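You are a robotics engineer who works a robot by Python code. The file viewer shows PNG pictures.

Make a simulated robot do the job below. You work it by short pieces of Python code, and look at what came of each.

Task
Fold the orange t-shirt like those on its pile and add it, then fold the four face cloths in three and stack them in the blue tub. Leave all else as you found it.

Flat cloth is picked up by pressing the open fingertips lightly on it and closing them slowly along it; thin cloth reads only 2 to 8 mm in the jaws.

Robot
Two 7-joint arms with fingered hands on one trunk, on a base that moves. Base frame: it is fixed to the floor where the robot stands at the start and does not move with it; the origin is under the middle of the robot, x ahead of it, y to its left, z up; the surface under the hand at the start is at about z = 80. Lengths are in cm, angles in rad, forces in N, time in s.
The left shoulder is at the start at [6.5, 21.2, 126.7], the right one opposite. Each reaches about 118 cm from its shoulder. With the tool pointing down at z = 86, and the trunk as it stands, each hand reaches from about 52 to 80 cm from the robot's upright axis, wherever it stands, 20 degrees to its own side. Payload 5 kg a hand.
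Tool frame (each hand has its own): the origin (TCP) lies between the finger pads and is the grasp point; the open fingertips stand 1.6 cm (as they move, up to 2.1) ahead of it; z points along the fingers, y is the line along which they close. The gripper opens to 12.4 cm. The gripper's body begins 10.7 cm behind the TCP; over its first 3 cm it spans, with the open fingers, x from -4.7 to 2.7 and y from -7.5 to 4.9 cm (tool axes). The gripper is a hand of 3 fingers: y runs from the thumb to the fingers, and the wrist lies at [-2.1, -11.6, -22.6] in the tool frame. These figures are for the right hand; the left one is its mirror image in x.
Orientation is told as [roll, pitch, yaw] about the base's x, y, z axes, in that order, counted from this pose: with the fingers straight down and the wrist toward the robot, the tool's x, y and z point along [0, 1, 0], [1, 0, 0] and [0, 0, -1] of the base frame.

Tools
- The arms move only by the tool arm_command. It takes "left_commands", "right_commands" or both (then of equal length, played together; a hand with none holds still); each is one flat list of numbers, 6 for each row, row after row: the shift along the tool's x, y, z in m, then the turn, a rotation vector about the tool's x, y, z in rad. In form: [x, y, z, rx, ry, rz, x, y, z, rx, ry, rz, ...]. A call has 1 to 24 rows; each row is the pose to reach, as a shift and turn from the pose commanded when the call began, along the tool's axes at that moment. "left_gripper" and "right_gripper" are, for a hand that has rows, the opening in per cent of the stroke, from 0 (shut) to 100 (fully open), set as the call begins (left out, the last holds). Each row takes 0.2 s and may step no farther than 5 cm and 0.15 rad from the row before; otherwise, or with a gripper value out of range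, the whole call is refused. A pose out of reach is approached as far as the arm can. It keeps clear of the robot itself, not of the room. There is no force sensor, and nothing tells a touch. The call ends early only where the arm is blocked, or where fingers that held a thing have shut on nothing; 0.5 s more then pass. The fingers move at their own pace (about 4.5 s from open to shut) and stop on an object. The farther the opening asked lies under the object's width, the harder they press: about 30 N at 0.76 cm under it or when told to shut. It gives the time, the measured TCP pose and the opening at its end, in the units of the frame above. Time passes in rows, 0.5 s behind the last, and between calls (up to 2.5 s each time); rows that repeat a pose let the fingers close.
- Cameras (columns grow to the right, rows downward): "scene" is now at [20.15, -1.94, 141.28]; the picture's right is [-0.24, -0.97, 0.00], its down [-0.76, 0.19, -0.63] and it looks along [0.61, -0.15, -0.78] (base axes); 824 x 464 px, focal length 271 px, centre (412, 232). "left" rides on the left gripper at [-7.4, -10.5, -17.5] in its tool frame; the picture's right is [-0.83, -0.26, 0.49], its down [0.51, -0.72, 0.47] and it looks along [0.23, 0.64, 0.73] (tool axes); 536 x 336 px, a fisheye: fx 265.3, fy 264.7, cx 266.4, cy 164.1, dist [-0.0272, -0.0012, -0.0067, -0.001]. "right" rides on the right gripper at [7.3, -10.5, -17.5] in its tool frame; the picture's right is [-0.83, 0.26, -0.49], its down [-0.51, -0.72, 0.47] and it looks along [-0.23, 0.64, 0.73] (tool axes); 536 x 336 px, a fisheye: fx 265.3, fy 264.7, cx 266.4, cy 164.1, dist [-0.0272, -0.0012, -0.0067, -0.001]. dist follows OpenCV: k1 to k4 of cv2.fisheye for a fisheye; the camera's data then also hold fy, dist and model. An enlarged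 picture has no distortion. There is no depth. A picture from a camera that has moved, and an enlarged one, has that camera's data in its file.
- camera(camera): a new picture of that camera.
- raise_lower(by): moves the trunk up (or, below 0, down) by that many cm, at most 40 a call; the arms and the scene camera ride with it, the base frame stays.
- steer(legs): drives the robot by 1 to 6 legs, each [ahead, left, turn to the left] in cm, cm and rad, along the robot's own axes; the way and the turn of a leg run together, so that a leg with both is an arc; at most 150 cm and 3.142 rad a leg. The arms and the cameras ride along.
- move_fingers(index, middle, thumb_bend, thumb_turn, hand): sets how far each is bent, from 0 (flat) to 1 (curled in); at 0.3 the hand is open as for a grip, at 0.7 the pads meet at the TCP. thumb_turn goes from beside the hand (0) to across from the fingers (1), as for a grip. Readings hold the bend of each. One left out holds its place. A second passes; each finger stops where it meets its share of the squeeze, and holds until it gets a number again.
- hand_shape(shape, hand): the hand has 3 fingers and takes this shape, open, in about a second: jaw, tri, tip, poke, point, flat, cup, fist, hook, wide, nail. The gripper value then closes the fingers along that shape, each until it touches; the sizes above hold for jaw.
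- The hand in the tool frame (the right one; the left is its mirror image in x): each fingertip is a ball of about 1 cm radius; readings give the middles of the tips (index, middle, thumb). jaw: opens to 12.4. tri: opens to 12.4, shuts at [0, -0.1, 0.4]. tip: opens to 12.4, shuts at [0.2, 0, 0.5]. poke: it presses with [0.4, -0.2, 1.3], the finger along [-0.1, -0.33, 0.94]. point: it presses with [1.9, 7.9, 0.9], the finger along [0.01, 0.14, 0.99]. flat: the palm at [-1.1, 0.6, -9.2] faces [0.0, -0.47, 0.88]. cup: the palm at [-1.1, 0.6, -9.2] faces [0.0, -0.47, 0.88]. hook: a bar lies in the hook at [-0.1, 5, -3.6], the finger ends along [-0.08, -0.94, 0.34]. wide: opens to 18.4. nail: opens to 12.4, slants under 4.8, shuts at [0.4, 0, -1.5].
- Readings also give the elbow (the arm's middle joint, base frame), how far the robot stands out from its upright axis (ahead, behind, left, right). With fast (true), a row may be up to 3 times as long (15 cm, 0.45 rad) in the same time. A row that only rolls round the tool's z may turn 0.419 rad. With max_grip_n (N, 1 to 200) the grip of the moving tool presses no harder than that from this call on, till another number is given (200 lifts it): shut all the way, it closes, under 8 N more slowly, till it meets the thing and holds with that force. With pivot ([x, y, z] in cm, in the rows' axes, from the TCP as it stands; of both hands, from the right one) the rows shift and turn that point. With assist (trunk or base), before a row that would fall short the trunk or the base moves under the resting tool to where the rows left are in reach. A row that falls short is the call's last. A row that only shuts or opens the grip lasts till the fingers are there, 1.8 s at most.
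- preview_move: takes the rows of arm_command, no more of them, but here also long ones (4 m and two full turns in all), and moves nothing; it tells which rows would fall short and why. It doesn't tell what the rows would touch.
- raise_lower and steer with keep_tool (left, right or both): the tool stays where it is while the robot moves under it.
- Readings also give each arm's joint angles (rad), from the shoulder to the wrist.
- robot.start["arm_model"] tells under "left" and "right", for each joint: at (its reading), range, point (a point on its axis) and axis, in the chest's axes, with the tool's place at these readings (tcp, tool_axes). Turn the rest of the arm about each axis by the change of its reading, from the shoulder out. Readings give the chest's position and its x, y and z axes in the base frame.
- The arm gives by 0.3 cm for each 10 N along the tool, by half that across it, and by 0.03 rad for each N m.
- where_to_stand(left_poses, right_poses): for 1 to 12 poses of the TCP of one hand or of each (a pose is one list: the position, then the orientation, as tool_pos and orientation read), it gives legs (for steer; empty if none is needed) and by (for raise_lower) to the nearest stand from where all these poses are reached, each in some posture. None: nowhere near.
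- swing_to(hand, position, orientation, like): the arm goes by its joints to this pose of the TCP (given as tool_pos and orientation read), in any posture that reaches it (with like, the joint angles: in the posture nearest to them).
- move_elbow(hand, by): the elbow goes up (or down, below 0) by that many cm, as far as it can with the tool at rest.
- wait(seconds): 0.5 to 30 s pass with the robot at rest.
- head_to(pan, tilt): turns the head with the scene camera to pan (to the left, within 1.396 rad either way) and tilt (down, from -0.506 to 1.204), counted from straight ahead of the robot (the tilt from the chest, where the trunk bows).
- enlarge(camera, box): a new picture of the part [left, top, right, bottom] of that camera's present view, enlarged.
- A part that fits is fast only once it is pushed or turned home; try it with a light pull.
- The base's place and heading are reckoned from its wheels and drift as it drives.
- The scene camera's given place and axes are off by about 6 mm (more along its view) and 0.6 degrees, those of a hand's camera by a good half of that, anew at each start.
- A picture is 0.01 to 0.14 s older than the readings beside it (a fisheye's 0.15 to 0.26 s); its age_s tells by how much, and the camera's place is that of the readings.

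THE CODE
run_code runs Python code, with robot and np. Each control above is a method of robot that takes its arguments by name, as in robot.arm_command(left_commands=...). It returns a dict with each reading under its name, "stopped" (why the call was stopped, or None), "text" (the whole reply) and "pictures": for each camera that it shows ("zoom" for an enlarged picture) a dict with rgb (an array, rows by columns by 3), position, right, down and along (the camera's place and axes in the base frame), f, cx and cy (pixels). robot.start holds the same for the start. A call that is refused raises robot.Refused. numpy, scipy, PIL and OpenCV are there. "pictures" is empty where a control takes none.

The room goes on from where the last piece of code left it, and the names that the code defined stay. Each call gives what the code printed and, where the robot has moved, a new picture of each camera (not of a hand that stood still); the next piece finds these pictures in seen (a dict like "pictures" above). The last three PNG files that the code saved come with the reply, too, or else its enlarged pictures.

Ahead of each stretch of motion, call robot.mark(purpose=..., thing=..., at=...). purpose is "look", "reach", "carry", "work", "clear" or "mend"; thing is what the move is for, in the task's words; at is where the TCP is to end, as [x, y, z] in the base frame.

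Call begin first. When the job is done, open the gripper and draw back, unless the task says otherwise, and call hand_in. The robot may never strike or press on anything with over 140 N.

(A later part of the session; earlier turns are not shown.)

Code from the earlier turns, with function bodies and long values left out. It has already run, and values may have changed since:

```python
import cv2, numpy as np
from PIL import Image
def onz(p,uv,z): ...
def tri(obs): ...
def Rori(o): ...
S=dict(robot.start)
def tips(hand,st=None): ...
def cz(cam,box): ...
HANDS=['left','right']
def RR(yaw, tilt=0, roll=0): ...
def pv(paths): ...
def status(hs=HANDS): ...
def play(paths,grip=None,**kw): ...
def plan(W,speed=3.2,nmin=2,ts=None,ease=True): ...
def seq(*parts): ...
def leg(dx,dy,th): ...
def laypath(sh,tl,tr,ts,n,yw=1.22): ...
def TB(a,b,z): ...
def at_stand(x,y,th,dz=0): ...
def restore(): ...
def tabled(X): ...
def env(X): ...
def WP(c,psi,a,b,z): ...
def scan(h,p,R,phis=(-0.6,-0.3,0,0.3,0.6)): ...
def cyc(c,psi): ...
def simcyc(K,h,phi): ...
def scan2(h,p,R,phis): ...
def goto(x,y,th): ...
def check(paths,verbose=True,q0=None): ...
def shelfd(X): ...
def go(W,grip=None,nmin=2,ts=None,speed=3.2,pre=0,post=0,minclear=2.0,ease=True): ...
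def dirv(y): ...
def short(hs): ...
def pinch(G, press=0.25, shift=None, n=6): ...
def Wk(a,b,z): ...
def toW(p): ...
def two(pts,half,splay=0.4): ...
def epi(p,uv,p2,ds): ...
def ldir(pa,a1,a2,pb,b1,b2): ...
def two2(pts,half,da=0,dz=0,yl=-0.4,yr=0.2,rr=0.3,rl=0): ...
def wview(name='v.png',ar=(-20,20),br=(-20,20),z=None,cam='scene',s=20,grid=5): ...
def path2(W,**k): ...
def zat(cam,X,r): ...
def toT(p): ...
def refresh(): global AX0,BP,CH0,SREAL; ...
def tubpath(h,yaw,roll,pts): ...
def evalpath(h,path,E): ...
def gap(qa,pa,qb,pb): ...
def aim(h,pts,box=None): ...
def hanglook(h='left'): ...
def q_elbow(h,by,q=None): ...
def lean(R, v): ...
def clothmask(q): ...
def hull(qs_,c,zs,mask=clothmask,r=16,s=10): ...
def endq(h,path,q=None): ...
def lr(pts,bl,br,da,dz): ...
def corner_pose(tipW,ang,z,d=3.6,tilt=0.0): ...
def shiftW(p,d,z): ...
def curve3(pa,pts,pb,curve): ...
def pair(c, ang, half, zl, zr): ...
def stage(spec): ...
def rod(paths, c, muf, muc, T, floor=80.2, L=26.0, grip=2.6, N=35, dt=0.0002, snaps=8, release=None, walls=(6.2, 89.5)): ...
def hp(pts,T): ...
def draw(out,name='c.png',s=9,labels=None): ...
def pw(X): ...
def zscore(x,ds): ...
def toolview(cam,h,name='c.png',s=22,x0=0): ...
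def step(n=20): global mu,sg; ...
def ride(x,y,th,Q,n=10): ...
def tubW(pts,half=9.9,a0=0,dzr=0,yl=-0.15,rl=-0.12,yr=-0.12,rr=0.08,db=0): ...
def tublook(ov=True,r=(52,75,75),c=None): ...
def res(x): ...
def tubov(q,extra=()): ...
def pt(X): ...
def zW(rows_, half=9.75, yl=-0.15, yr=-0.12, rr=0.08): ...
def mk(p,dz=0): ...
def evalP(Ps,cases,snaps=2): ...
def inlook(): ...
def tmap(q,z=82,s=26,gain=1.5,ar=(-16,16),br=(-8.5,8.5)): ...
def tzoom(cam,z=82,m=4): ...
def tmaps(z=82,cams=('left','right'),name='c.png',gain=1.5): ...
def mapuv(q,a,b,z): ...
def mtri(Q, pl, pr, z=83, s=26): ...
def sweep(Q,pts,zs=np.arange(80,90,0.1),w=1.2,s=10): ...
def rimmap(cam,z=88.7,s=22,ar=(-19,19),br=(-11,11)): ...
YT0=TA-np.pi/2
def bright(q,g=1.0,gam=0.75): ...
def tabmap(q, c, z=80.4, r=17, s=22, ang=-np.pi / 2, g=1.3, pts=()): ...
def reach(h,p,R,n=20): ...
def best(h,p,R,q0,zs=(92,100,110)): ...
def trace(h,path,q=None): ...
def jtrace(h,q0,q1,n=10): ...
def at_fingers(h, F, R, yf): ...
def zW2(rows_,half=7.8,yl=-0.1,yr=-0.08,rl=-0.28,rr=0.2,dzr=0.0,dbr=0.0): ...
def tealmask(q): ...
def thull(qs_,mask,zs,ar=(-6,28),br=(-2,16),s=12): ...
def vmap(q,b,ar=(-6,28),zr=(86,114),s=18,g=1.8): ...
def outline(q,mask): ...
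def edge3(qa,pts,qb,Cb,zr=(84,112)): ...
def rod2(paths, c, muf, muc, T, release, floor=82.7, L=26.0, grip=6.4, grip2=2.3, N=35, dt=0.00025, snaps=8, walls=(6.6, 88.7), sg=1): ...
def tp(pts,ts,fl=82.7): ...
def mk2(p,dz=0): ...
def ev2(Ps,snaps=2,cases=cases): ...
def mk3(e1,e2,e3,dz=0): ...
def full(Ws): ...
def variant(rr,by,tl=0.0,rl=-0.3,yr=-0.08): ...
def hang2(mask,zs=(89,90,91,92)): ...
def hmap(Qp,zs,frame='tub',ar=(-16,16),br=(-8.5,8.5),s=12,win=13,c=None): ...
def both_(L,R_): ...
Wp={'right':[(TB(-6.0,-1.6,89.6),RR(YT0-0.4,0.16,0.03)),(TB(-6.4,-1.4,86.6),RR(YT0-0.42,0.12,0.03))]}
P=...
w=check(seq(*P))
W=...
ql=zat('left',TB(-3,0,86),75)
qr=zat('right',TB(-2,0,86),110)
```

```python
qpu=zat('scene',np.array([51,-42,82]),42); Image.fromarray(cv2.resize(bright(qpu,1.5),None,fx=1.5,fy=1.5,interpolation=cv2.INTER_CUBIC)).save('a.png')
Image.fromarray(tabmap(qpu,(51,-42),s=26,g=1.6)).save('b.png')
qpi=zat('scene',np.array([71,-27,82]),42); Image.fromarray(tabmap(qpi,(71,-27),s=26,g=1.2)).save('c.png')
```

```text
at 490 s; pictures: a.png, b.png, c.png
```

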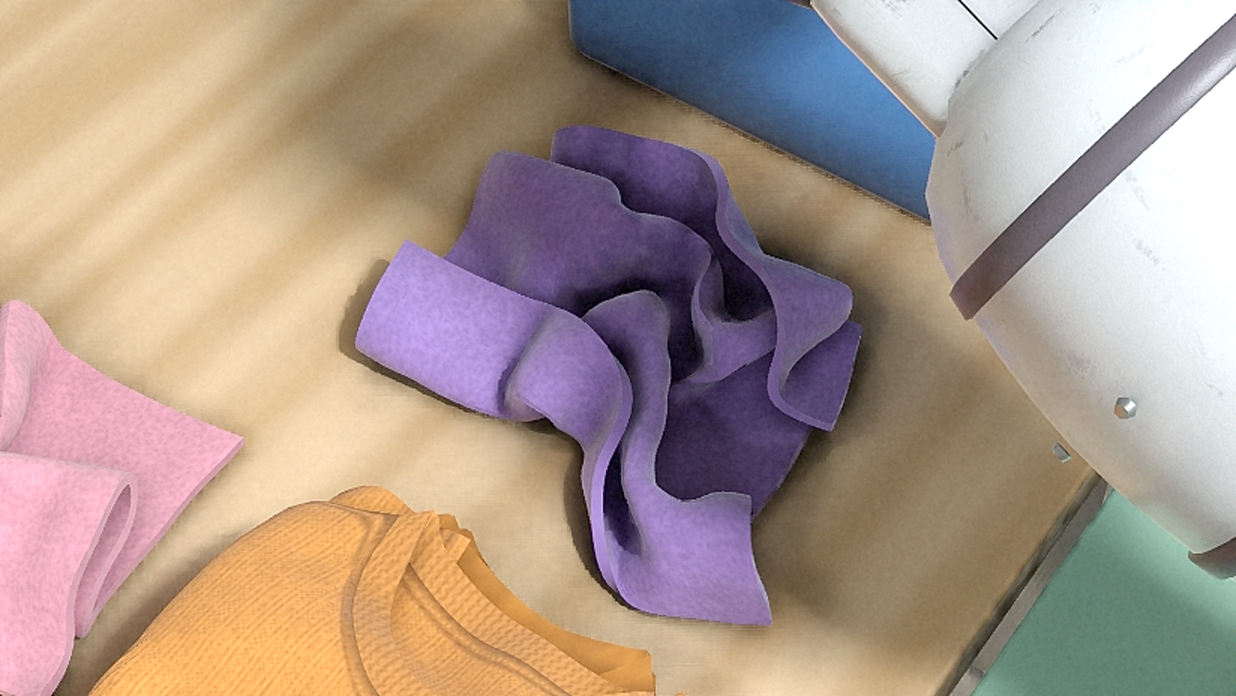

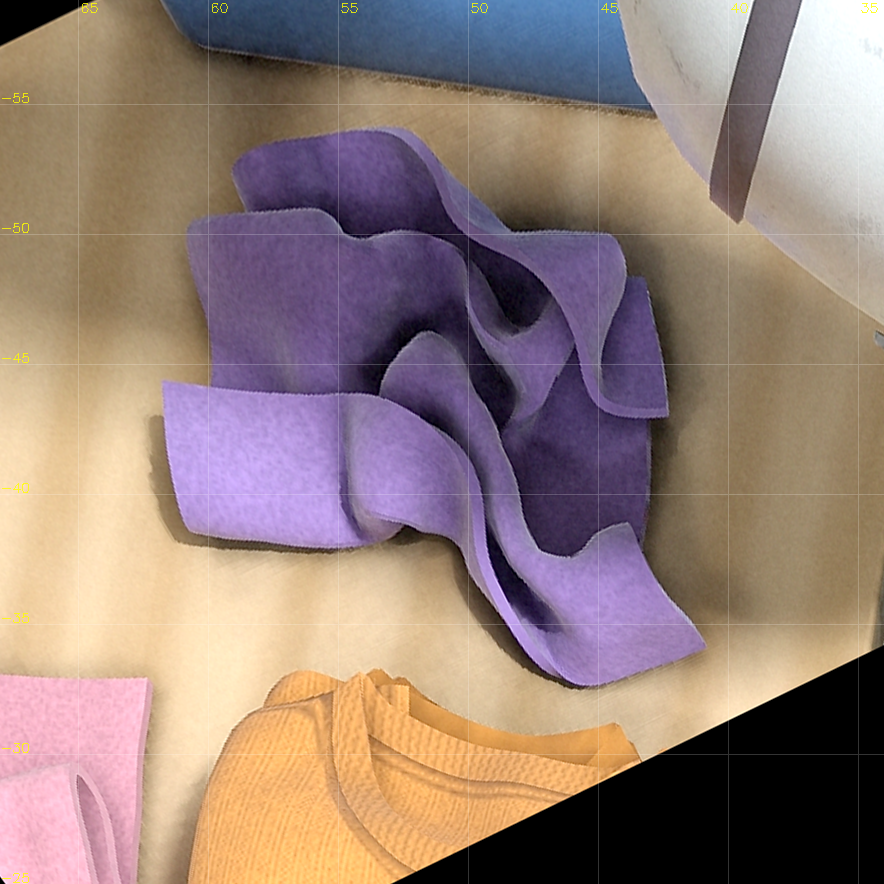

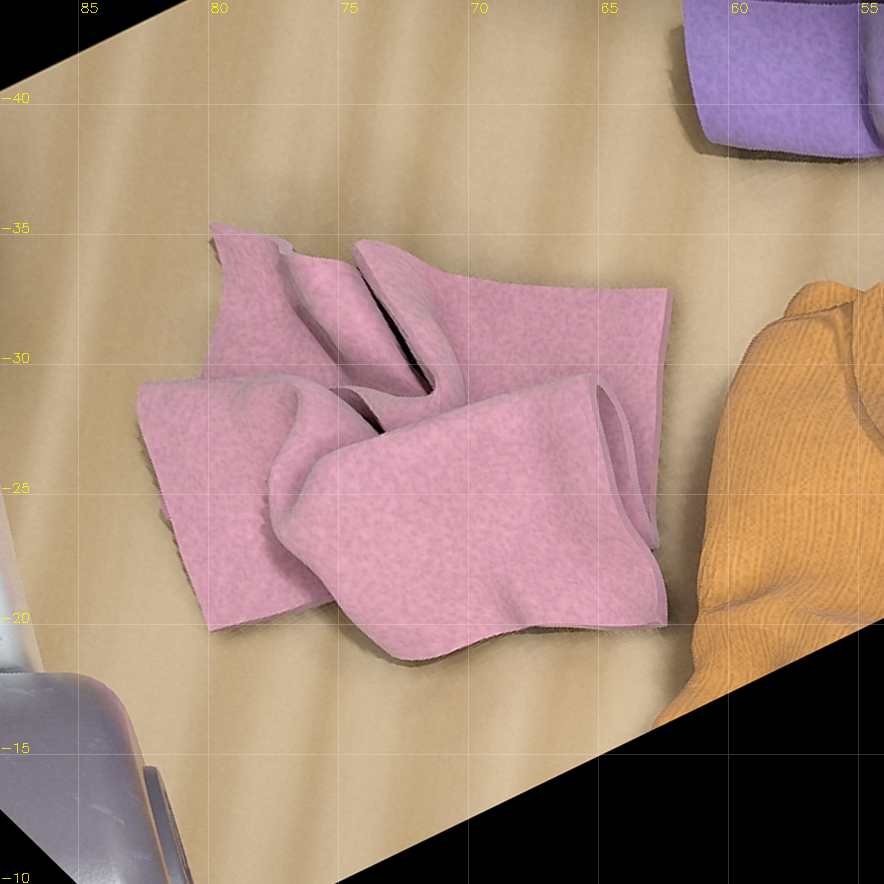

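```python
robot.mark(purpose='reach',thing='purple face cloth',at=[61,-42,82])
W={'left':[([65,-52,95],RR(-1.5,0.3,-0.1)),([62.5,-41,91],RR(-1.1,0.15,-0.08))],'right':[([41,-46,96],RR(-1.4,0.3,0.08)),([39.5,-33,92],RR(-0.7,0.15,0.08))]}
pp=plan(W,ts=[1,2]); w=check(pp); print(pv(pp)); trace('right',pp['right'][::2])
```

```text
left err 0.001 shL 13.5 shR 35.2 tab 8.4 wall 14.4 q [ 0.79  0.37 -0.63  1.84  0.22 -1.32  0.65] elbow [65.32 14.87 95.41]
right err 0.001 shL 63.0 shR 7.4 tab 7.3 wall 16.5 q [ 0.58  0.8  -0.67  2.31  0.4  -1.22  0.73] elbow [-17.07 -23.69 100.98]
arm gap 6.9
every row is in reach
[ 40. -58.  94.] e 0.00 [ 0.82  0.4  -0.61  1.79 -0.36 -1.77  1.28] [  3. -26.  97.] shR 7.4 tab 8.0
[ 40. -56.  95.] e 0.00 [ 0.79  0.42 -0.61  1.88 -0.32 -1.75  1.23] [  1. -25.  96.] shR 8.6 tab 7.7
[ 41. -52.  96.] e 0.00 [ 0.74  0.47 -0.62  1.99 -0.25 -1.7   1.17] [ -1. -24.  96.] shR 10.4 tab 7.4
[ 41. -47.  96.] e 0.00 [ 0.68  0.53 -0.62  2.13 -0.15 -1.62  1.1 ] [ -5. -23.  96.] shR 12.5 tab 7.3
[ 41. -42.  96.] e 0.00 [ 0.64  0.61 -0.62  2.23  0.03 -1.51  0.99] [ -9. -23.  97.] shR 13.3 tab 8.4
[ 40. -38.  94.] e 0.00 [ 0.6   0.7  -0.63  2.29  0.21 -1.38  0.88] [-13. -23.  98.] shR 13.3 tab 10.0
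[ 40. -35.  93.] e 0.00 [ 0.58  0.76 -0.65  2.3   0.33 -1.29  0.79] [-16. -23. 100.] shR 13.2 tab 11.4
[ 40. -33.  92.] e 0.00 [ 0.58  0.79 -0.66  2.31  0.4  -1.22  0.72] [-17. -24. 101.] shR 13.0 tab 12.4
at 490 s; pictures: scene
```

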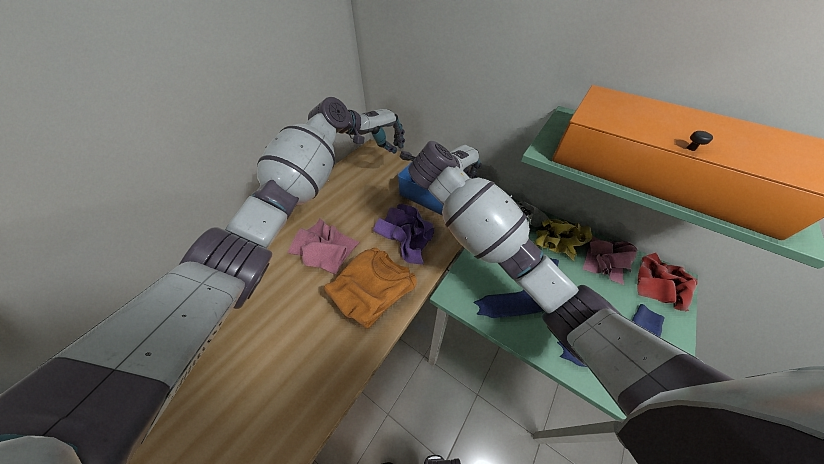

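```python
play(pp,grip={'left':36,'right':36}); short(HANDS)
qpu=zat('scene',np.array([51,-42,82]),42); Image.fromarray(bright(qpu,1.5)).save('a.png')
P1e=np.array([60.3,-42,83]); P2e=np.array([40.5,-32.8,82])
A=[zat('left',P1e,60),zat('right',P1e,50),zat('left',P2e,50),zat('right',P2e,60)]
Image.fromarray(np.vstack([np.hstack([cv2.resize(bright(q,2.0),(536,536)) for q in A[i:i+2]]) for i in (0,2)])).save('c.png')
```

```text
left [ 62.47 -40.99  91.03] lag 0.03 open 4.18 tips y [3.13, 3.23, -3.24] z [91.11 90.9  90.13] elbow [64.9, 14.79, 95.1]
right [ 39.45 -32.98  92.07] lag 0.07 open 4.23 tips y [3.26, 3.26, -3.27] z [92.17 91.84 91.09] elbow [-17.19, -23.71, 100.99]
at 493 s; pictures: scene, right, left, a.png, c.png
```

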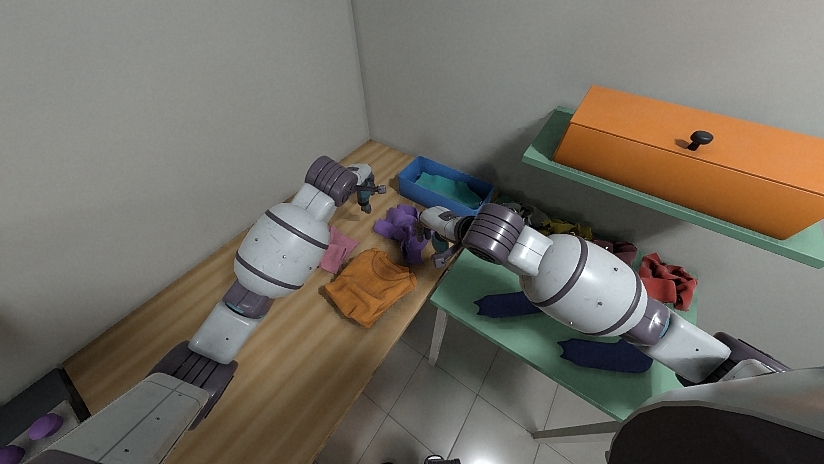

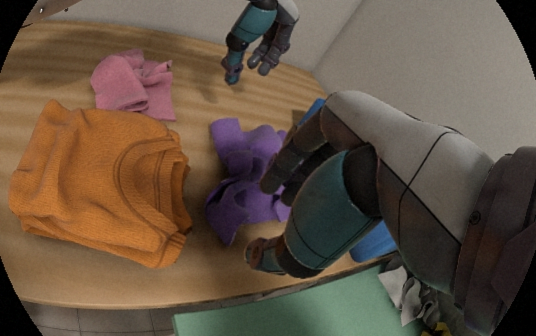

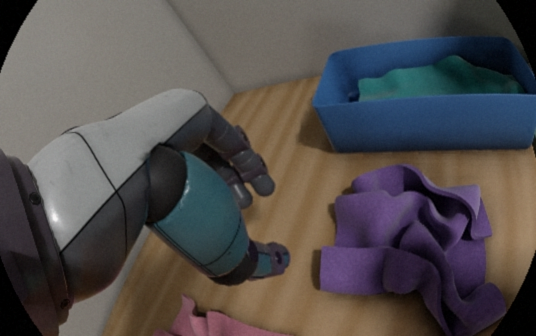

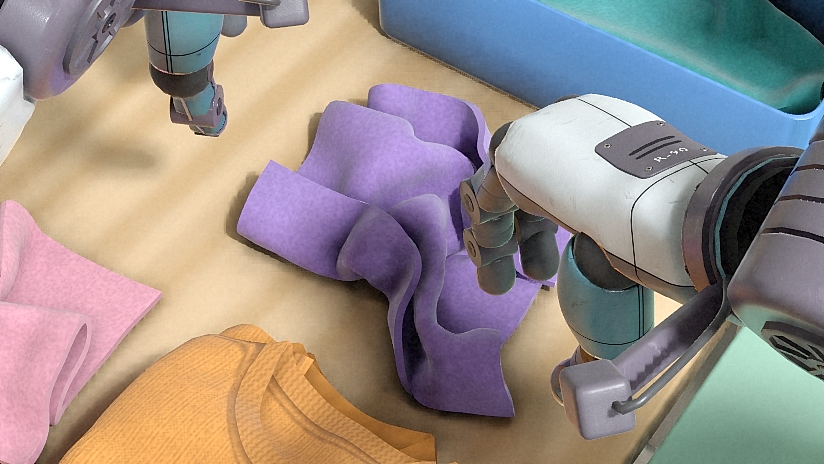

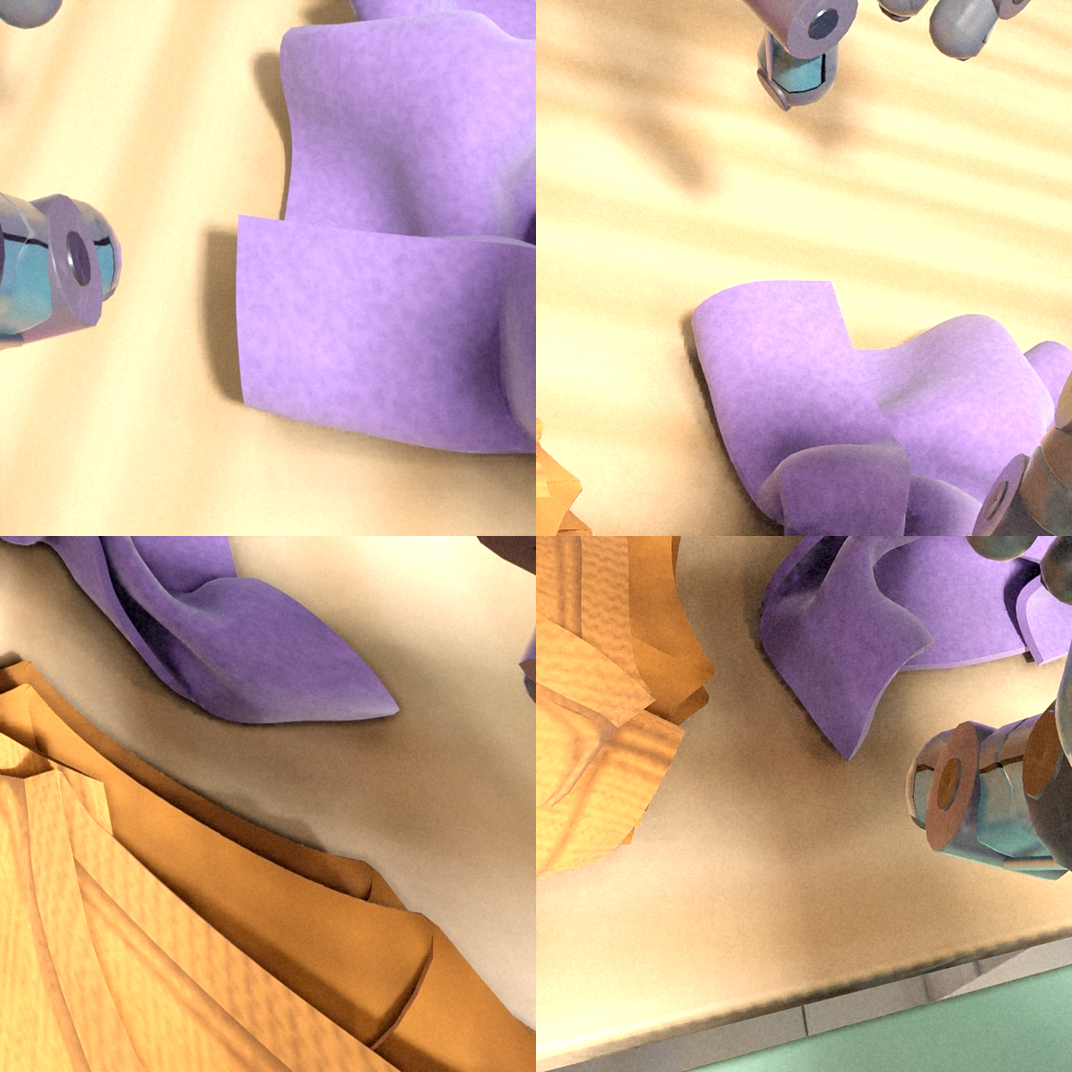

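```python
print([q['rgb'].shape for q in A])
def sc_(q,uv): return np.array(uv)*q['rgb'].shape[1]/536.
X1=tri([(A[0],sc_(A[0],(239,215))),(A[1],sc_(A[1],(832-536,281))),(qpu,(271,159))]); print('P1',X1)
X2=tri([(A[2],sc_(A[2],(398,711-536))),(A[3],sc_(A[3],(850-536,761-536))),(qpu,(515,416))]); print('P2',X2)
print('P2 side bend',tri([(A[3],sc_(A[3],(933-536,640-536))),(qpu,(501,335))]),tri([(A[2],sc_(A[2],(262,580-536))),(A[3],sc_(A[3],(933-536,640-536)))]))
print('P1 far edge'); curve3(qpu,[(300,174),(330,189),(365,204)],A[0],[sc_(A[0],u) for u in [(239,215),(330,228),(420,238),(500,240)]])
print('P1 side edge'); curve3(qpu,[(258,180),(245,205),(237,232)],A[1],[sc_(A[1],(x-536,y)) for x,y in [(832,281),(760,281),(715,292),(695,310),(694,325)]])
print('P2 near edge'); curve3(qpu,[(490,415),(460,413),(430,408)],A[2],[sc_(A[2],(x,y-536)) for x,y in [(398,711),(340,719),(260,724),(215,715),(175,690)]])
print('P2 side edge'); curve3(qpu,[(510,395),(503,365),(501,340)],A[3],[sc_(A[3],(x-536,y-536)) for x,y in [(850,761),(875,715),(895,670),(915,652),(933,640)]])
```

```text
[(536, 536, 3), (536, 536, 3), (536, 536, 3), (536, 536, 3)]
P1 (array([ 60.16, -42.27,  83.37]), [0.06, 0.07, 0.09])
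P2 (array([ 40.81, -34.2 ,  80.59]), [0.12, 0.08, 0.11])
P2 side bend (array([ 42.51, -35.78,  84.99]), [0.07, 0.07]) (array([ 43.39, -37.45,  82.77]), [0.03, 0.03])
P1 far edge
(300, 174) [ 58.21 -42.06  83.28] [0.0, 0.0] [311. 225.]
(330, 189) [ 56.23 -42.02  82.99] [0.01, 0.01] [394. 235.]
(365, 204) [ 53.99 -42.13  82.7 ] [0.0, 0.0] [496. 240.]
P1 side edge
(258, 180) [ 60.28 -40.76  83.06] [0.01, 0.01] [249. 281.]
(245, 205) [ 60.17 -38.99  82.74] [0.01, 0.01] [196. 288.]
(237, 232) [ 60.7  -38.6   80.51] [0.07, 0.07] [158. 325.]
P2 near edge
(490, 415) [ 42.07 -33.69  80.35] [0.01, 0.01] [346. 182.]
(460, 413) [ 43.61 -33.13  80.26] [0.01, 0.01] [290. 186.]
(430, 408) [ 45.22 -32.74  80.21] [0.0, 0.0] [234. 183.]
P2 side edge
(510, 395) [ 41.28 -34.38  81.89] [0.0, 0.0] [330. 195.]
(503, 365) [ 41.64 -34.    85.05] [0.01, 0.01] [356. 140.]
(501, 340) [ 42.46 -35.61  84.7 ] [0.0, 0.0] [387. 111.]
at 493 s; pictures: none, as the robot has not moved
```

```python
B=[zat('left',np.array([56,-49,83]),40),zat('right',np.array([56,-49,83]),34),zat('left',np.array([42.5,-42,82.5]),40),zat('right',np.array([42,-40,82.5]),40)]
Image.fromarray(np.vstack([np.hstack([cv2.resize(bright(q,1.8),(536,536)) for q in B[i:i+2]]) for i in (0,2)])).save('c.png')
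qL_=cz('left',[300,150,520,333]); Image.fromarray(cv2.resize(bright(qL_,1.8),None,fx=1.6,fy=1.6,interpolation=cv2.INTER_CUBIC)).save('b.png')
print(onz(A[3],(900-536,670-536),80.3))
```

```text
[ 43.57 -37.37  80.3 ]
at 493 s; pictures: c.png, b.png
```

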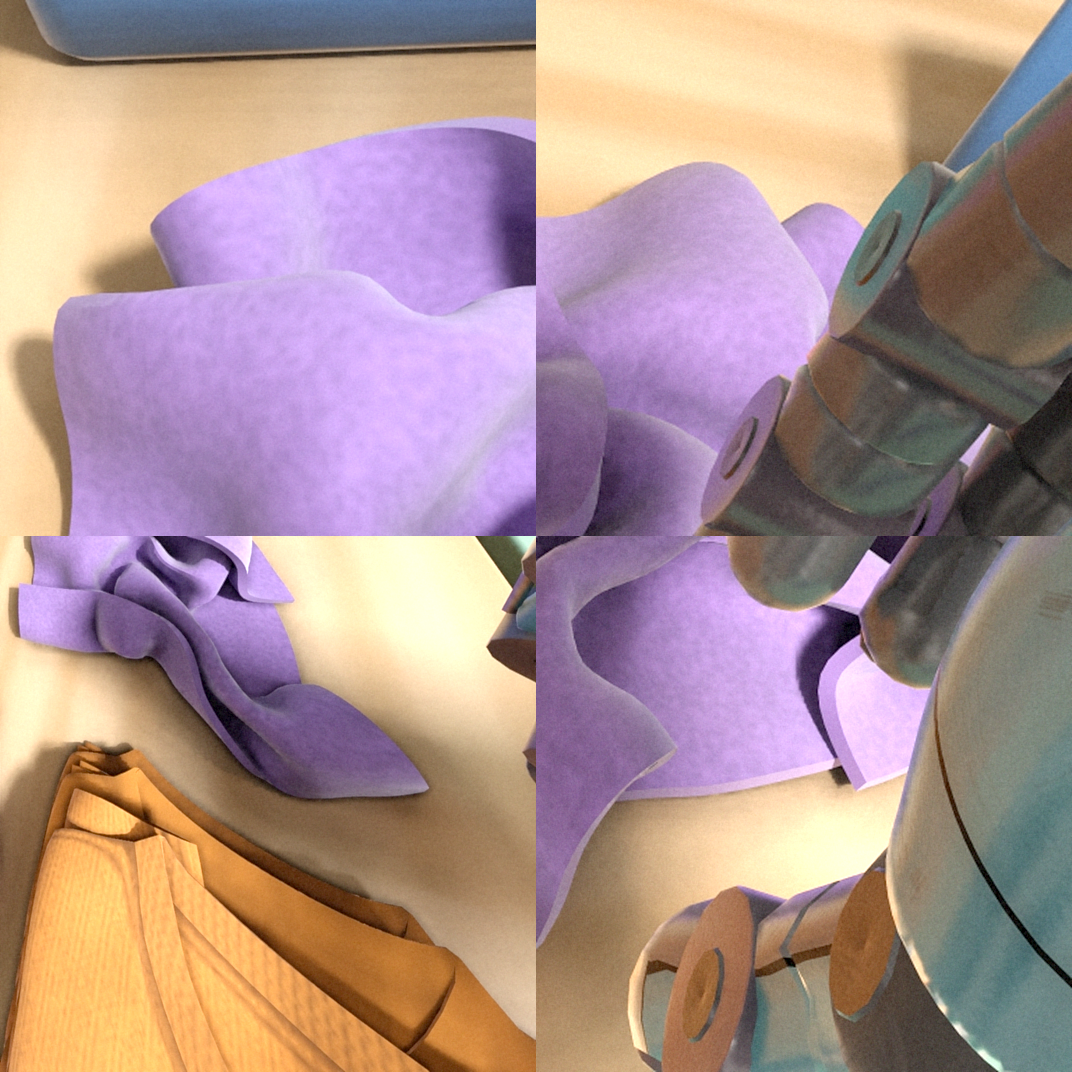

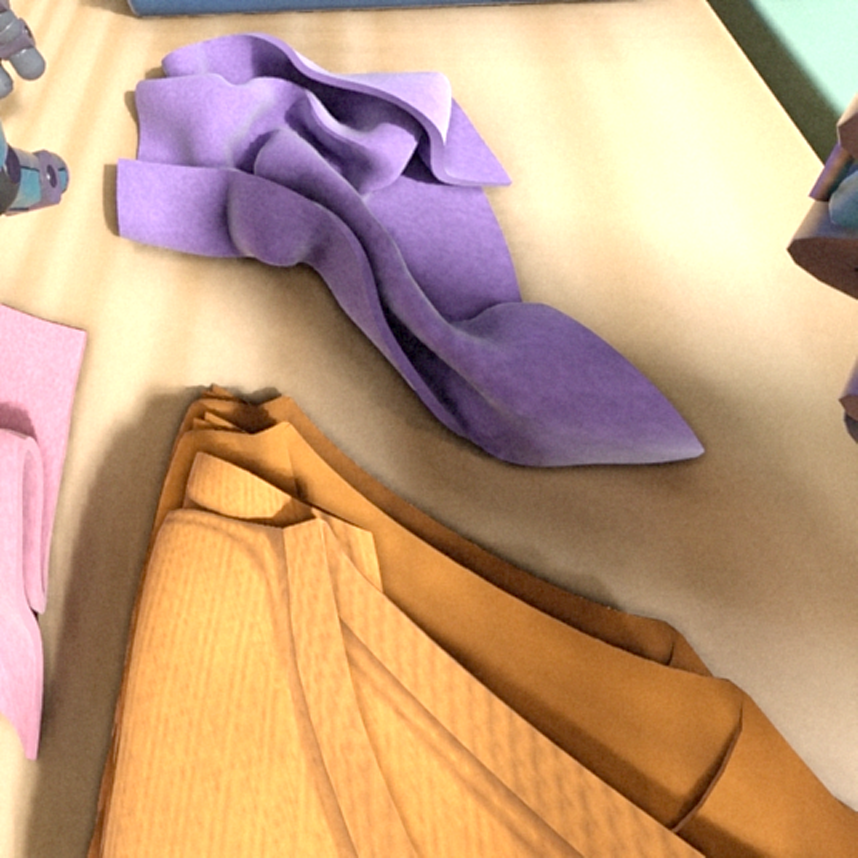

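```python
qr=cz('right',[130,150,310,300]); ql=cz('left',[400,200,533,333]); qs=zat('scene',np.array([43,-33,82]),26)
Image.fromarray(np.vstack([np.hstack([tabmap(q,(44,-34),z=z,r=9,s=22,g=1.8) for q in (qr,A[2],qs)]) for z in (80.4,85.5)])).save('b.png'); print(qr['position'])
```

```text
[ 33.09 -19.61 107.96]
at 493 s; pictures: b.png
```

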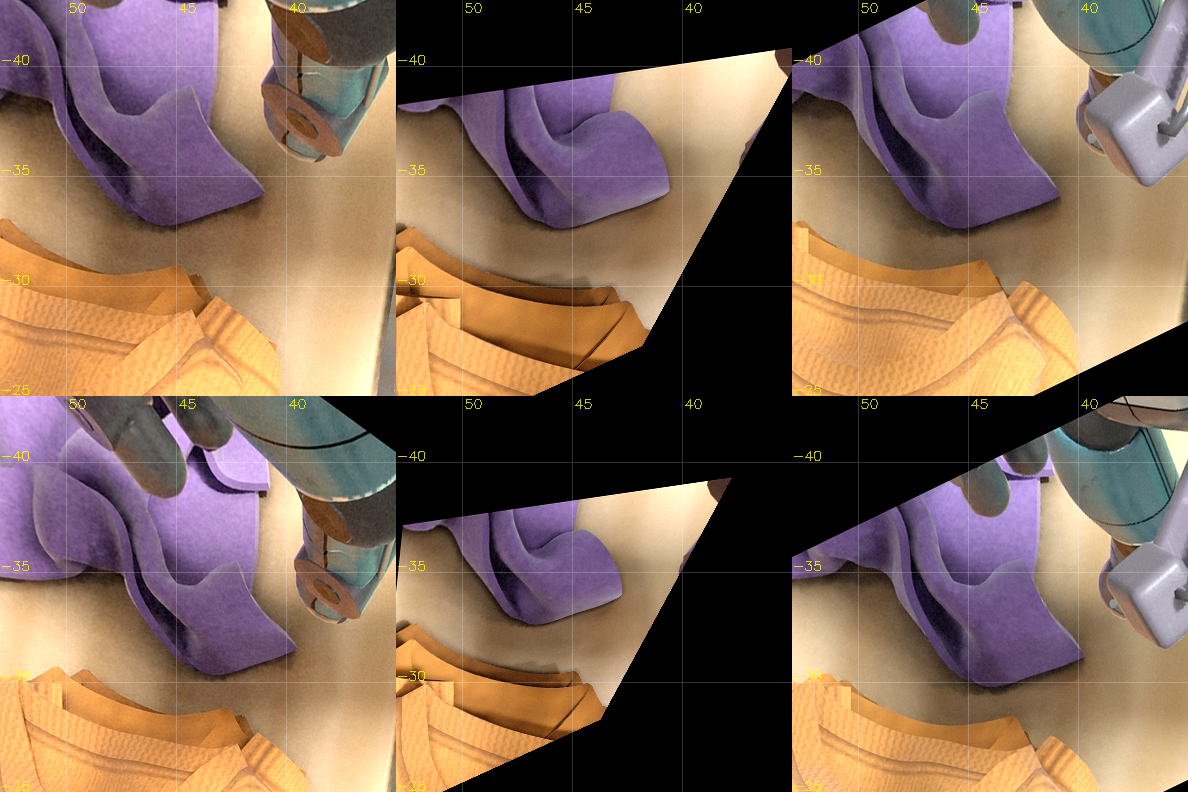

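```python
print('lower layer side edge'); curve3(qpu,[(302,166),(312,143),(320,120),(329,102)],A[0],[sc_(A[0],u) for u in [(285,218),(291,160),(287,110),(281,60),(284,35)]])
print(sweep.__doc__, [ (x,y,) for x,y in []])
def sweepw(Qp,pts,**k): return [(round(x,1),round(y,1))+sweep(Qp,[tuple(toT([x,y]))],**k)[0][2:] for x,y in pts]
print(sweepw([A[0],qpu],[(57.5,-43.5),(57.5,-45),(57.5,-46.5),(56,-44),(58,-40),(56,-40)],zs=np.arange(79.8,85,0.1),w=0.9,s=14))
yL=-1.5; Rl=RR(yL,0.0,0.0)
W={'left':[([59.5,-40.6,87.5],RR(-1.4,0.05,-0.03)),([58.0,-40.4,82.6],Rl)]}
pp=plan(W); check(pp); print(pv(pp))
```

```text
lower layer side edge
(302, 166) [ 59.61 -44.46  80.81] [0.0, 0.0] [289. 178.]
(312, 143) [ 59.33 -45.4   82.09] [0.0, 0.0] [288. 129.]
(320, 120) [ 59.16 -46.24  83.39] [0.0, 0.0] [284.  81.]
(329, 102) [ 59.02 -47.17  84.13] [0.01, 0.01] [283.  40.]
None []
[(57.5, -43.5, 83.0, 0.9), (57.5, -45, 81.6, 0.88), (57.5, -46.5, 84.1, 0.91), (56, -44, 82.8, 0.93), (58, -40, 79.8, 0.82), (56, -40, 82.4, 0.96)]
left err 0.001 shL 15.2 shR 33.8 tab 8.5 wall 27.6 q [ 0.83  0.38 -0.75  1.7   0.48 -1.22  0.29] elbow [66.29 14.15 96.31]
every row is in reach
at 493 s; pictures: scene
```

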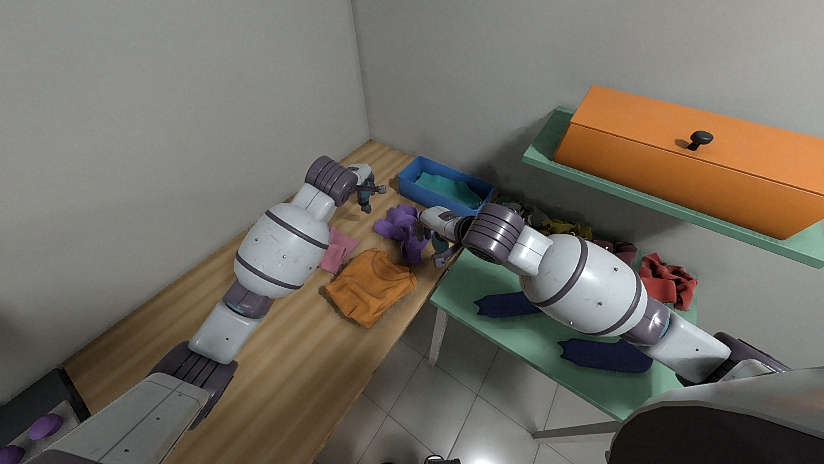

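```python
yL=-1.55; Rl=RR(yL,0.0,0.0)
W={'left':[([59.0,-40.5,87],RR(-1.48,0.03,-0.02)),([58.0,-40.3,82.35],Rl)]}
go(W,grip={'left':40},speed=2.2); short(['left'])
ql=cz('left',[215,150,345,280]); qr=zat('right',np.array([58,-41,83]),30); qs=zat('scene',np.array([58,-41,83]),16)
Image.fromarray(np.hstack([bright(ql,1.8),bright(qr,1.8)])).save('c.png'); Image.fromarray(bright(qs,1.5)).save('a.png')
```

```text
left err 0.001 shL 14.6 shR 33.4 tab 8.5 wall 27.6 q [ 0.83  0.4  -0.76  1.7   0.52 -1.19  0.24] elbow [66.72 14.33 96.56]
left [ 57.94 -40.28  82.29] lag -0.06 open 4.76 tips y [3.44, 3.4, -3.54] z [81.8  81.84 81.91] elbow [66.7, 14.28, 96.49]
at 495 s; pictures: scene, left, c.png, a.png
```

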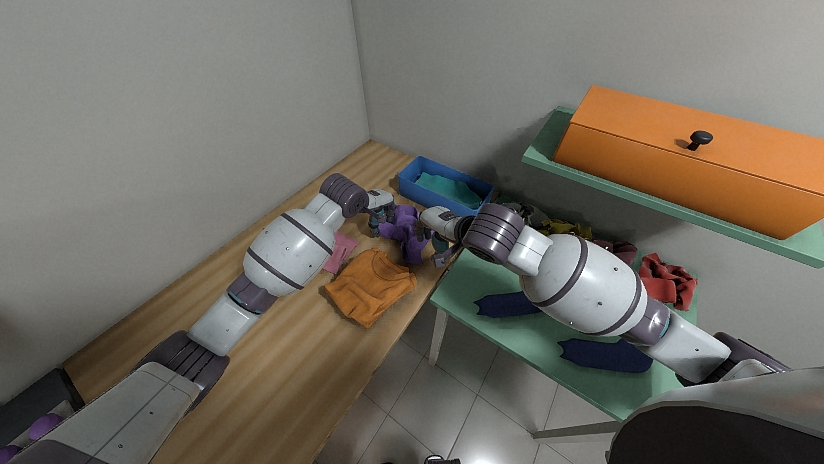

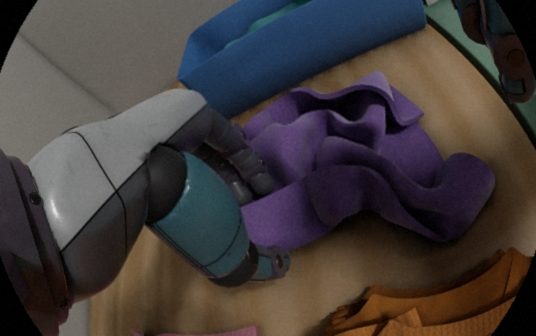

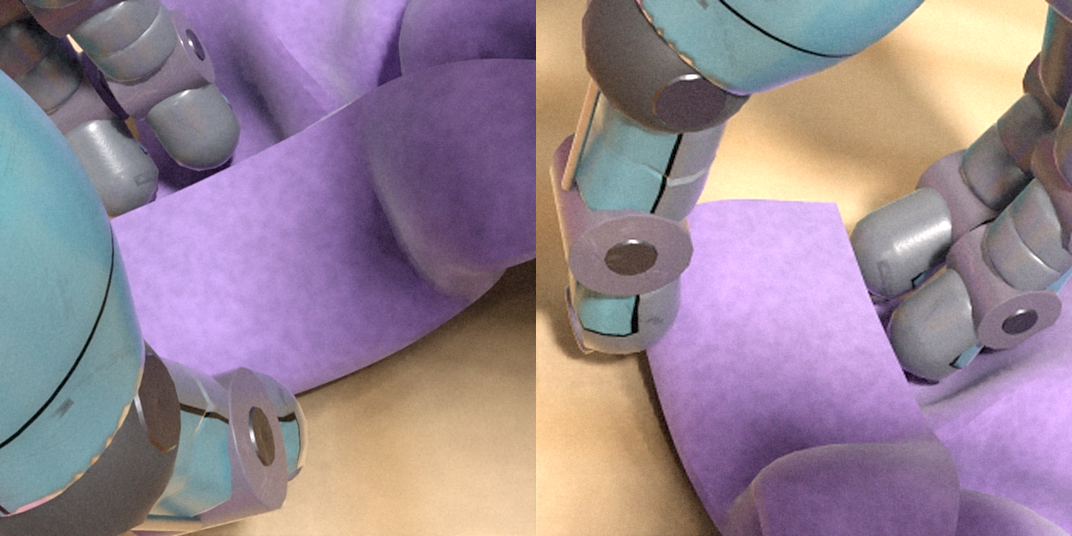

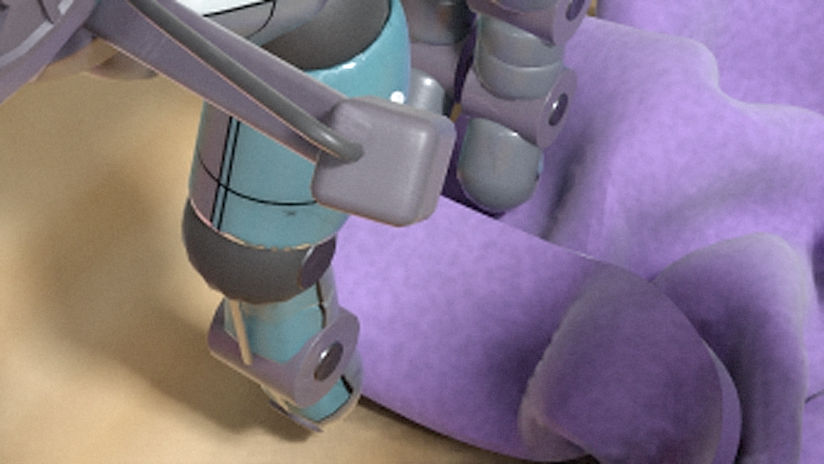

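```python
W={'left':[([58.0,-39.2,82.45],Rl),([58.0,-38.7,83.6],Rl)]}
r=play(plan(W,nmin=6,ts=[1,1.7]),grip={'left':18}); short(['left'])
ql=cz('left',[215,150,345,280]); qr=zat('right',np.array([58,-39.5,84]),30); qs=zat('scene',np.array([58,-40,84]),16)
Image.fromarray(np.hstack([bright(ql,1.8),bright(qr,1.8)])).save('c.png'); Image.fromarray(bright(qs,1.5)).save('a.png')
```

```text
left [ 57.94 -38.67  83.65] lag 0.05 open 1.39 tips y [1.18, 1.39, -1.09] z [83.22 83.3  83.54] elbow [67.3, 15.61, 96.6]
at 497 s; pictures: scene, left, c.png, a.png
```

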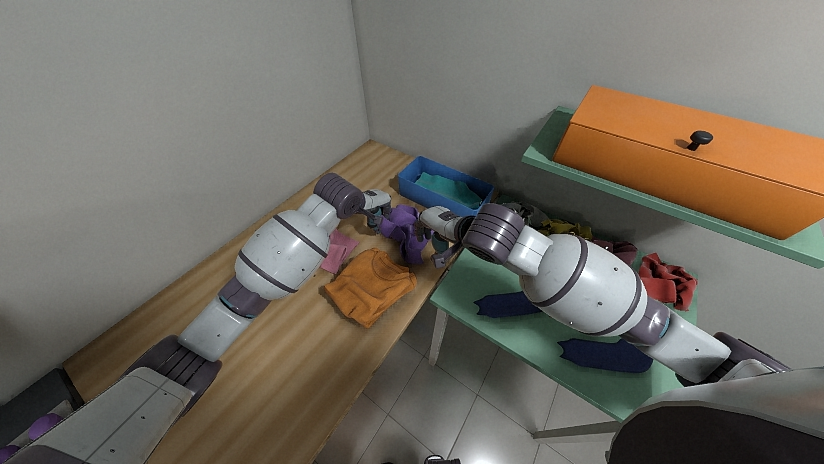

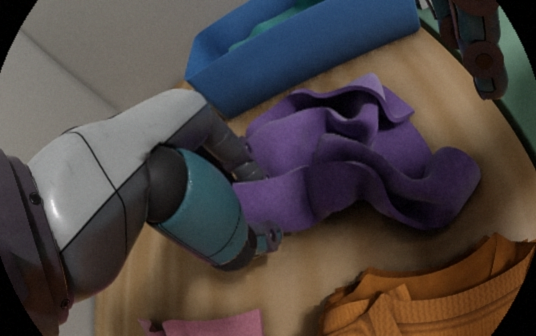

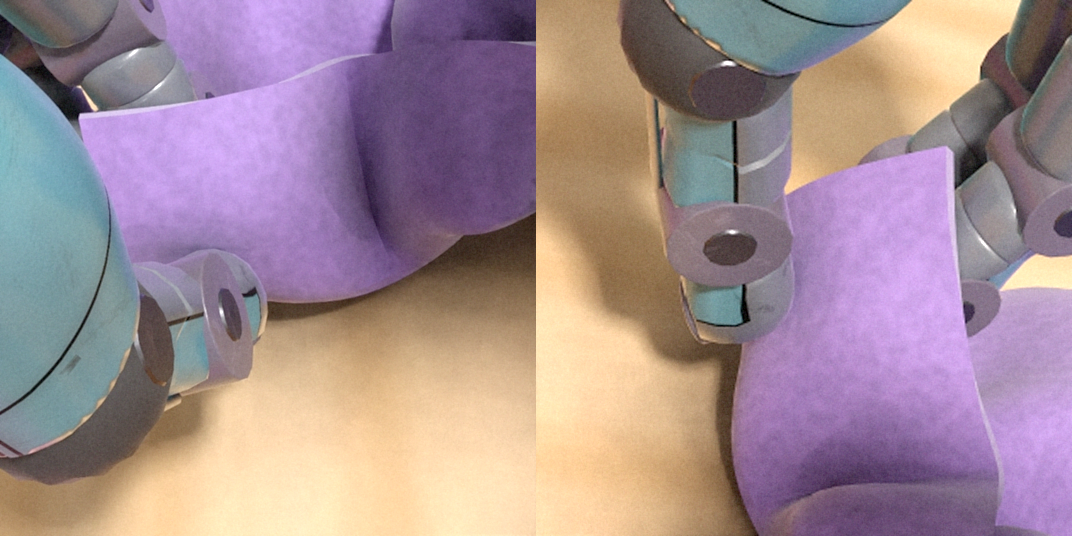

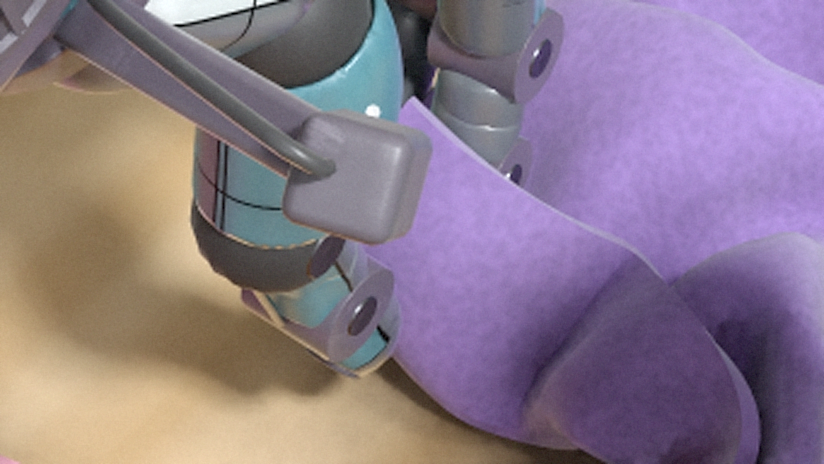

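```python
X,e=tri([(ql,(79,114)),(qr,(949-536,147)),(qs,(416,95))]); print(X,e,(X-S['left_tool_pos'])@Rori(S['left_orientation']))
E=curve3(qs,[(450,128),(490,162),(540,200)],ql,[(79,114),(140,108),(210,95),(290,78),(350,56)]); print((E-S['left_tool_pos'])@Rori(S['left_orientation'])); status(['left'])
```

```text
[ 57.8  -40.69  87.66] [0.11, 0.03, 0.12] [-0.19  2.02 -4.  ]
(450, 128) [ 56.56 -39.77  88.2 ] [0.01, 0.01] [119. 110.]
(490, 162) [ 55.65 -39.76  87.6 ] [0.01, 0.01] [179. 101.]
(540, 200) [ 54.43 -39.64  87.12] [0.0, 0.0] [252.  86.]
[[-1.4   1.07 -4.55]
 [-2.31  1.04 -3.95]
 [-3.53  0.88 -3.47]]
left pos [57.94, -38.67, 83.65] lag [-0.06  0.03  0.05] rot [-0.2  0.2 -0.5] open 1.39 elbow [67.3, 15.61, 96.6] q [ 0.82  0.42 -0.75  1.76  0.52 -1.23  0.26]
   tips [[-0.84, 1.18, 0.43], [1.67, 1.39, 0.36], [-0.06, -1.09, 0.11]] z [83.22 83.3  83.54] bend [0.7, 0.68, 0.66, 1.0]
at 497 s; pictures: none, as the robot has not moved
```

```python
W={'left':[([56.9,-38.7,85.6],RR(yL,0.0,-0.1))]}
r=play(plan(W,nmin=4),grip={'left':24}); short(['left'])
ql=cz('left',[215,150,345,280]); qr=zat('right',np.array([57,-39.5,85.5]),30); qs=zat('scene',np.array([57,-40,85.5]),16)
Image.fromarray(np.hstack([bright(ql,1.8),bright(qr,1.8)])).save('c.png'); Image.fromarray(bright(qs,1.5)).save('a.png')
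```

```text
left [ 56.89 -38.68  85.63] lag 0.03 open 3.22 tips y [2.33, 2.47, -2.58] z [85.2  84.93 85.22] elbow [67.39, 15.41, 96.7]
at 499 s; pictures: scene, left, c.png, a.png
```

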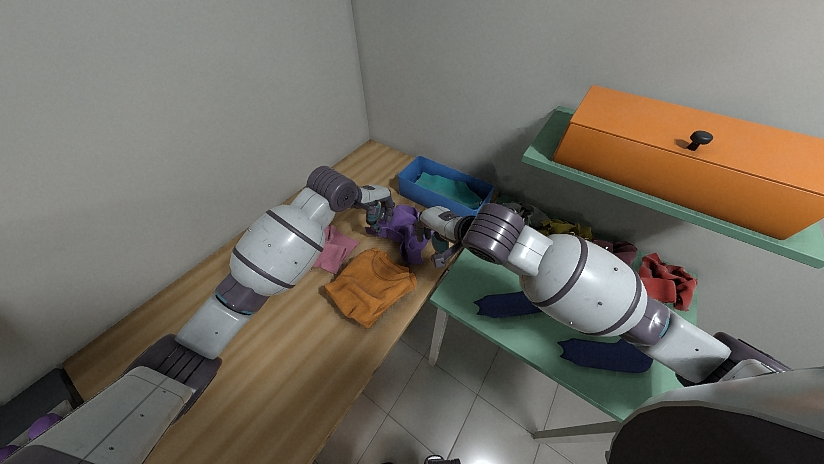

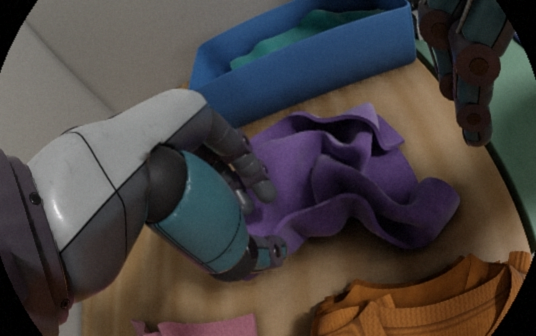

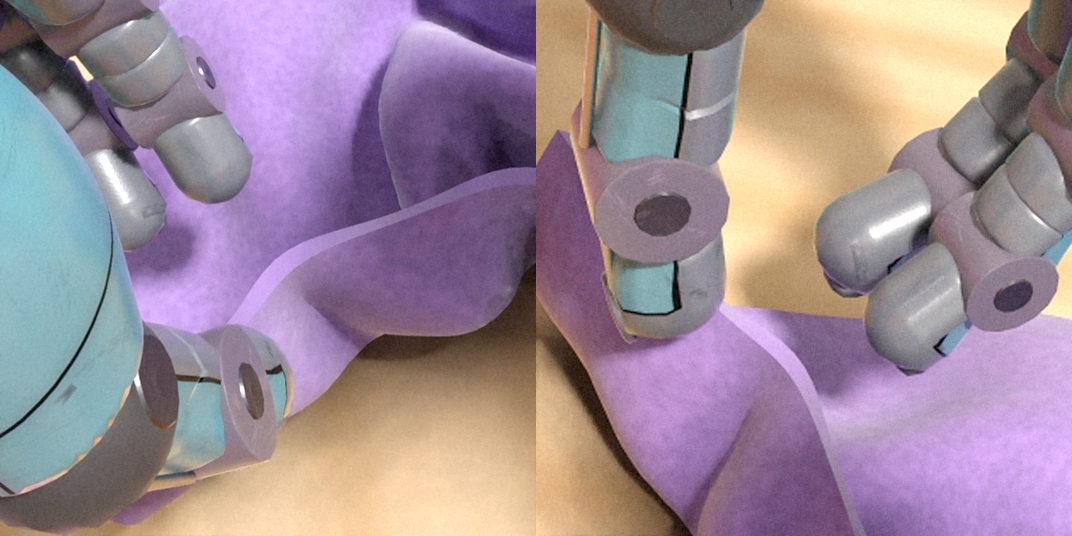

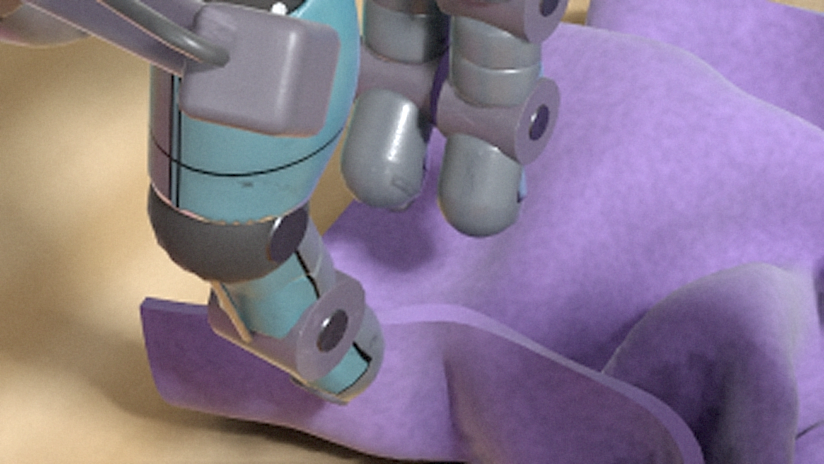

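```python
ql=cz('left',[190,190,330,330]); qr=zat('right',np.array([58,-36,83]),36); qs=zat('scene',np.array([58,-37,83]),18)
Image.fromarray(np.hstack([bright(ql,1.8),bright(qr,1.8)])).save('c.png'); Image.fromarray(bright(qs,1.5)).save('a.png'); print(tips('left'))
```

```text
[[ 55.99 -41.03  85.2 ]
 [ 58.47 -41.11  84.93]
 [ 56.87 -36.1   85.22]]
at 499 s; pictures: c.png, a.png
```

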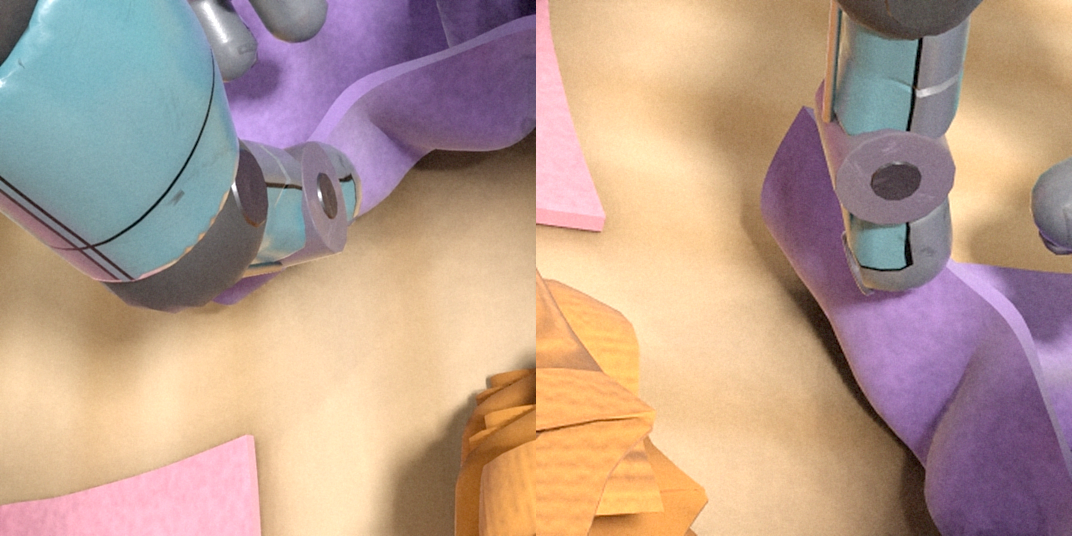

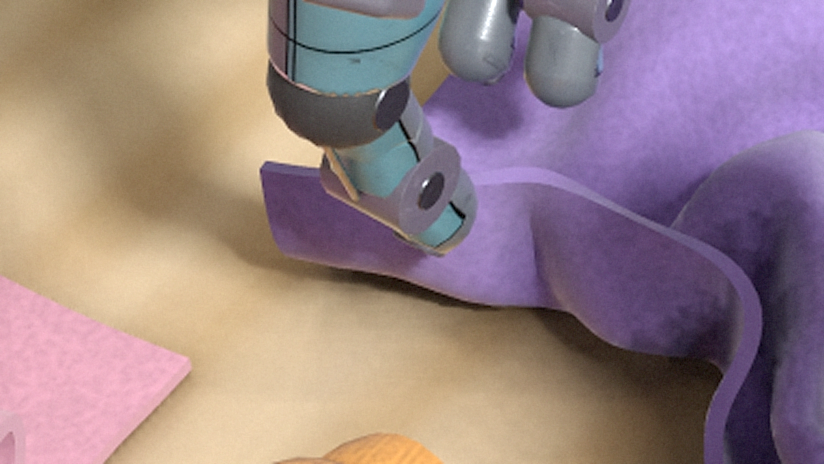

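```python
X,e=tri([(qr,(805-536,108)),(qs,(262,167))]); print('tip',X,e)
print('side bend',tri([(qr,(762-536,205)),(qs,(283,256))]))
print('top edge'); curve3(qs,[(490,178),(540,177),(600,203),(680,240)],ql,[(312,140),(335,108),(365,82),(420,62),(480,42),(535,20)])
print('base'); curve3(qs,[(340,269),(400,278),(470,300)],qr,[(762-536,205),(790-536,270),(830-536,320),(860-536,390),(900-536,440)])
```

```text
tip [ 61.68 -36.24  84.56] [0.04, 0.04]
side bend (array([ 61.06, -35.7 ,  82.2 ]), [0.13, 0.13])
top edge
(490, 178) [ 56.3  -37.85  85.2 ] [0.01, 0.01] [318. 131.]
(540, 177) [ 55.26 -38.43  85.15] [0.01, 0.01] [350.  95.]
(600, 203) [ 53.99 -38.99  84.24] [0.0, 0.0] [400.  69.]
(680, 240) [ 51.66 -38.67  84.45] [0.0, 0.0] [484.  40.]
base
(340, 269) [ 58.26 -34.19  84.83] [0.01, 0.01] [226. 205.]
(400, 278) [ 58.07 -36.14  82.31] [0.0, 0.0] [281. 303.]
(470, 300) [ 55.87 -35.81  83.07] [0.0, 0.0] [309. 355.]
at 499 s; pictures: none, as the robot has not moved
```

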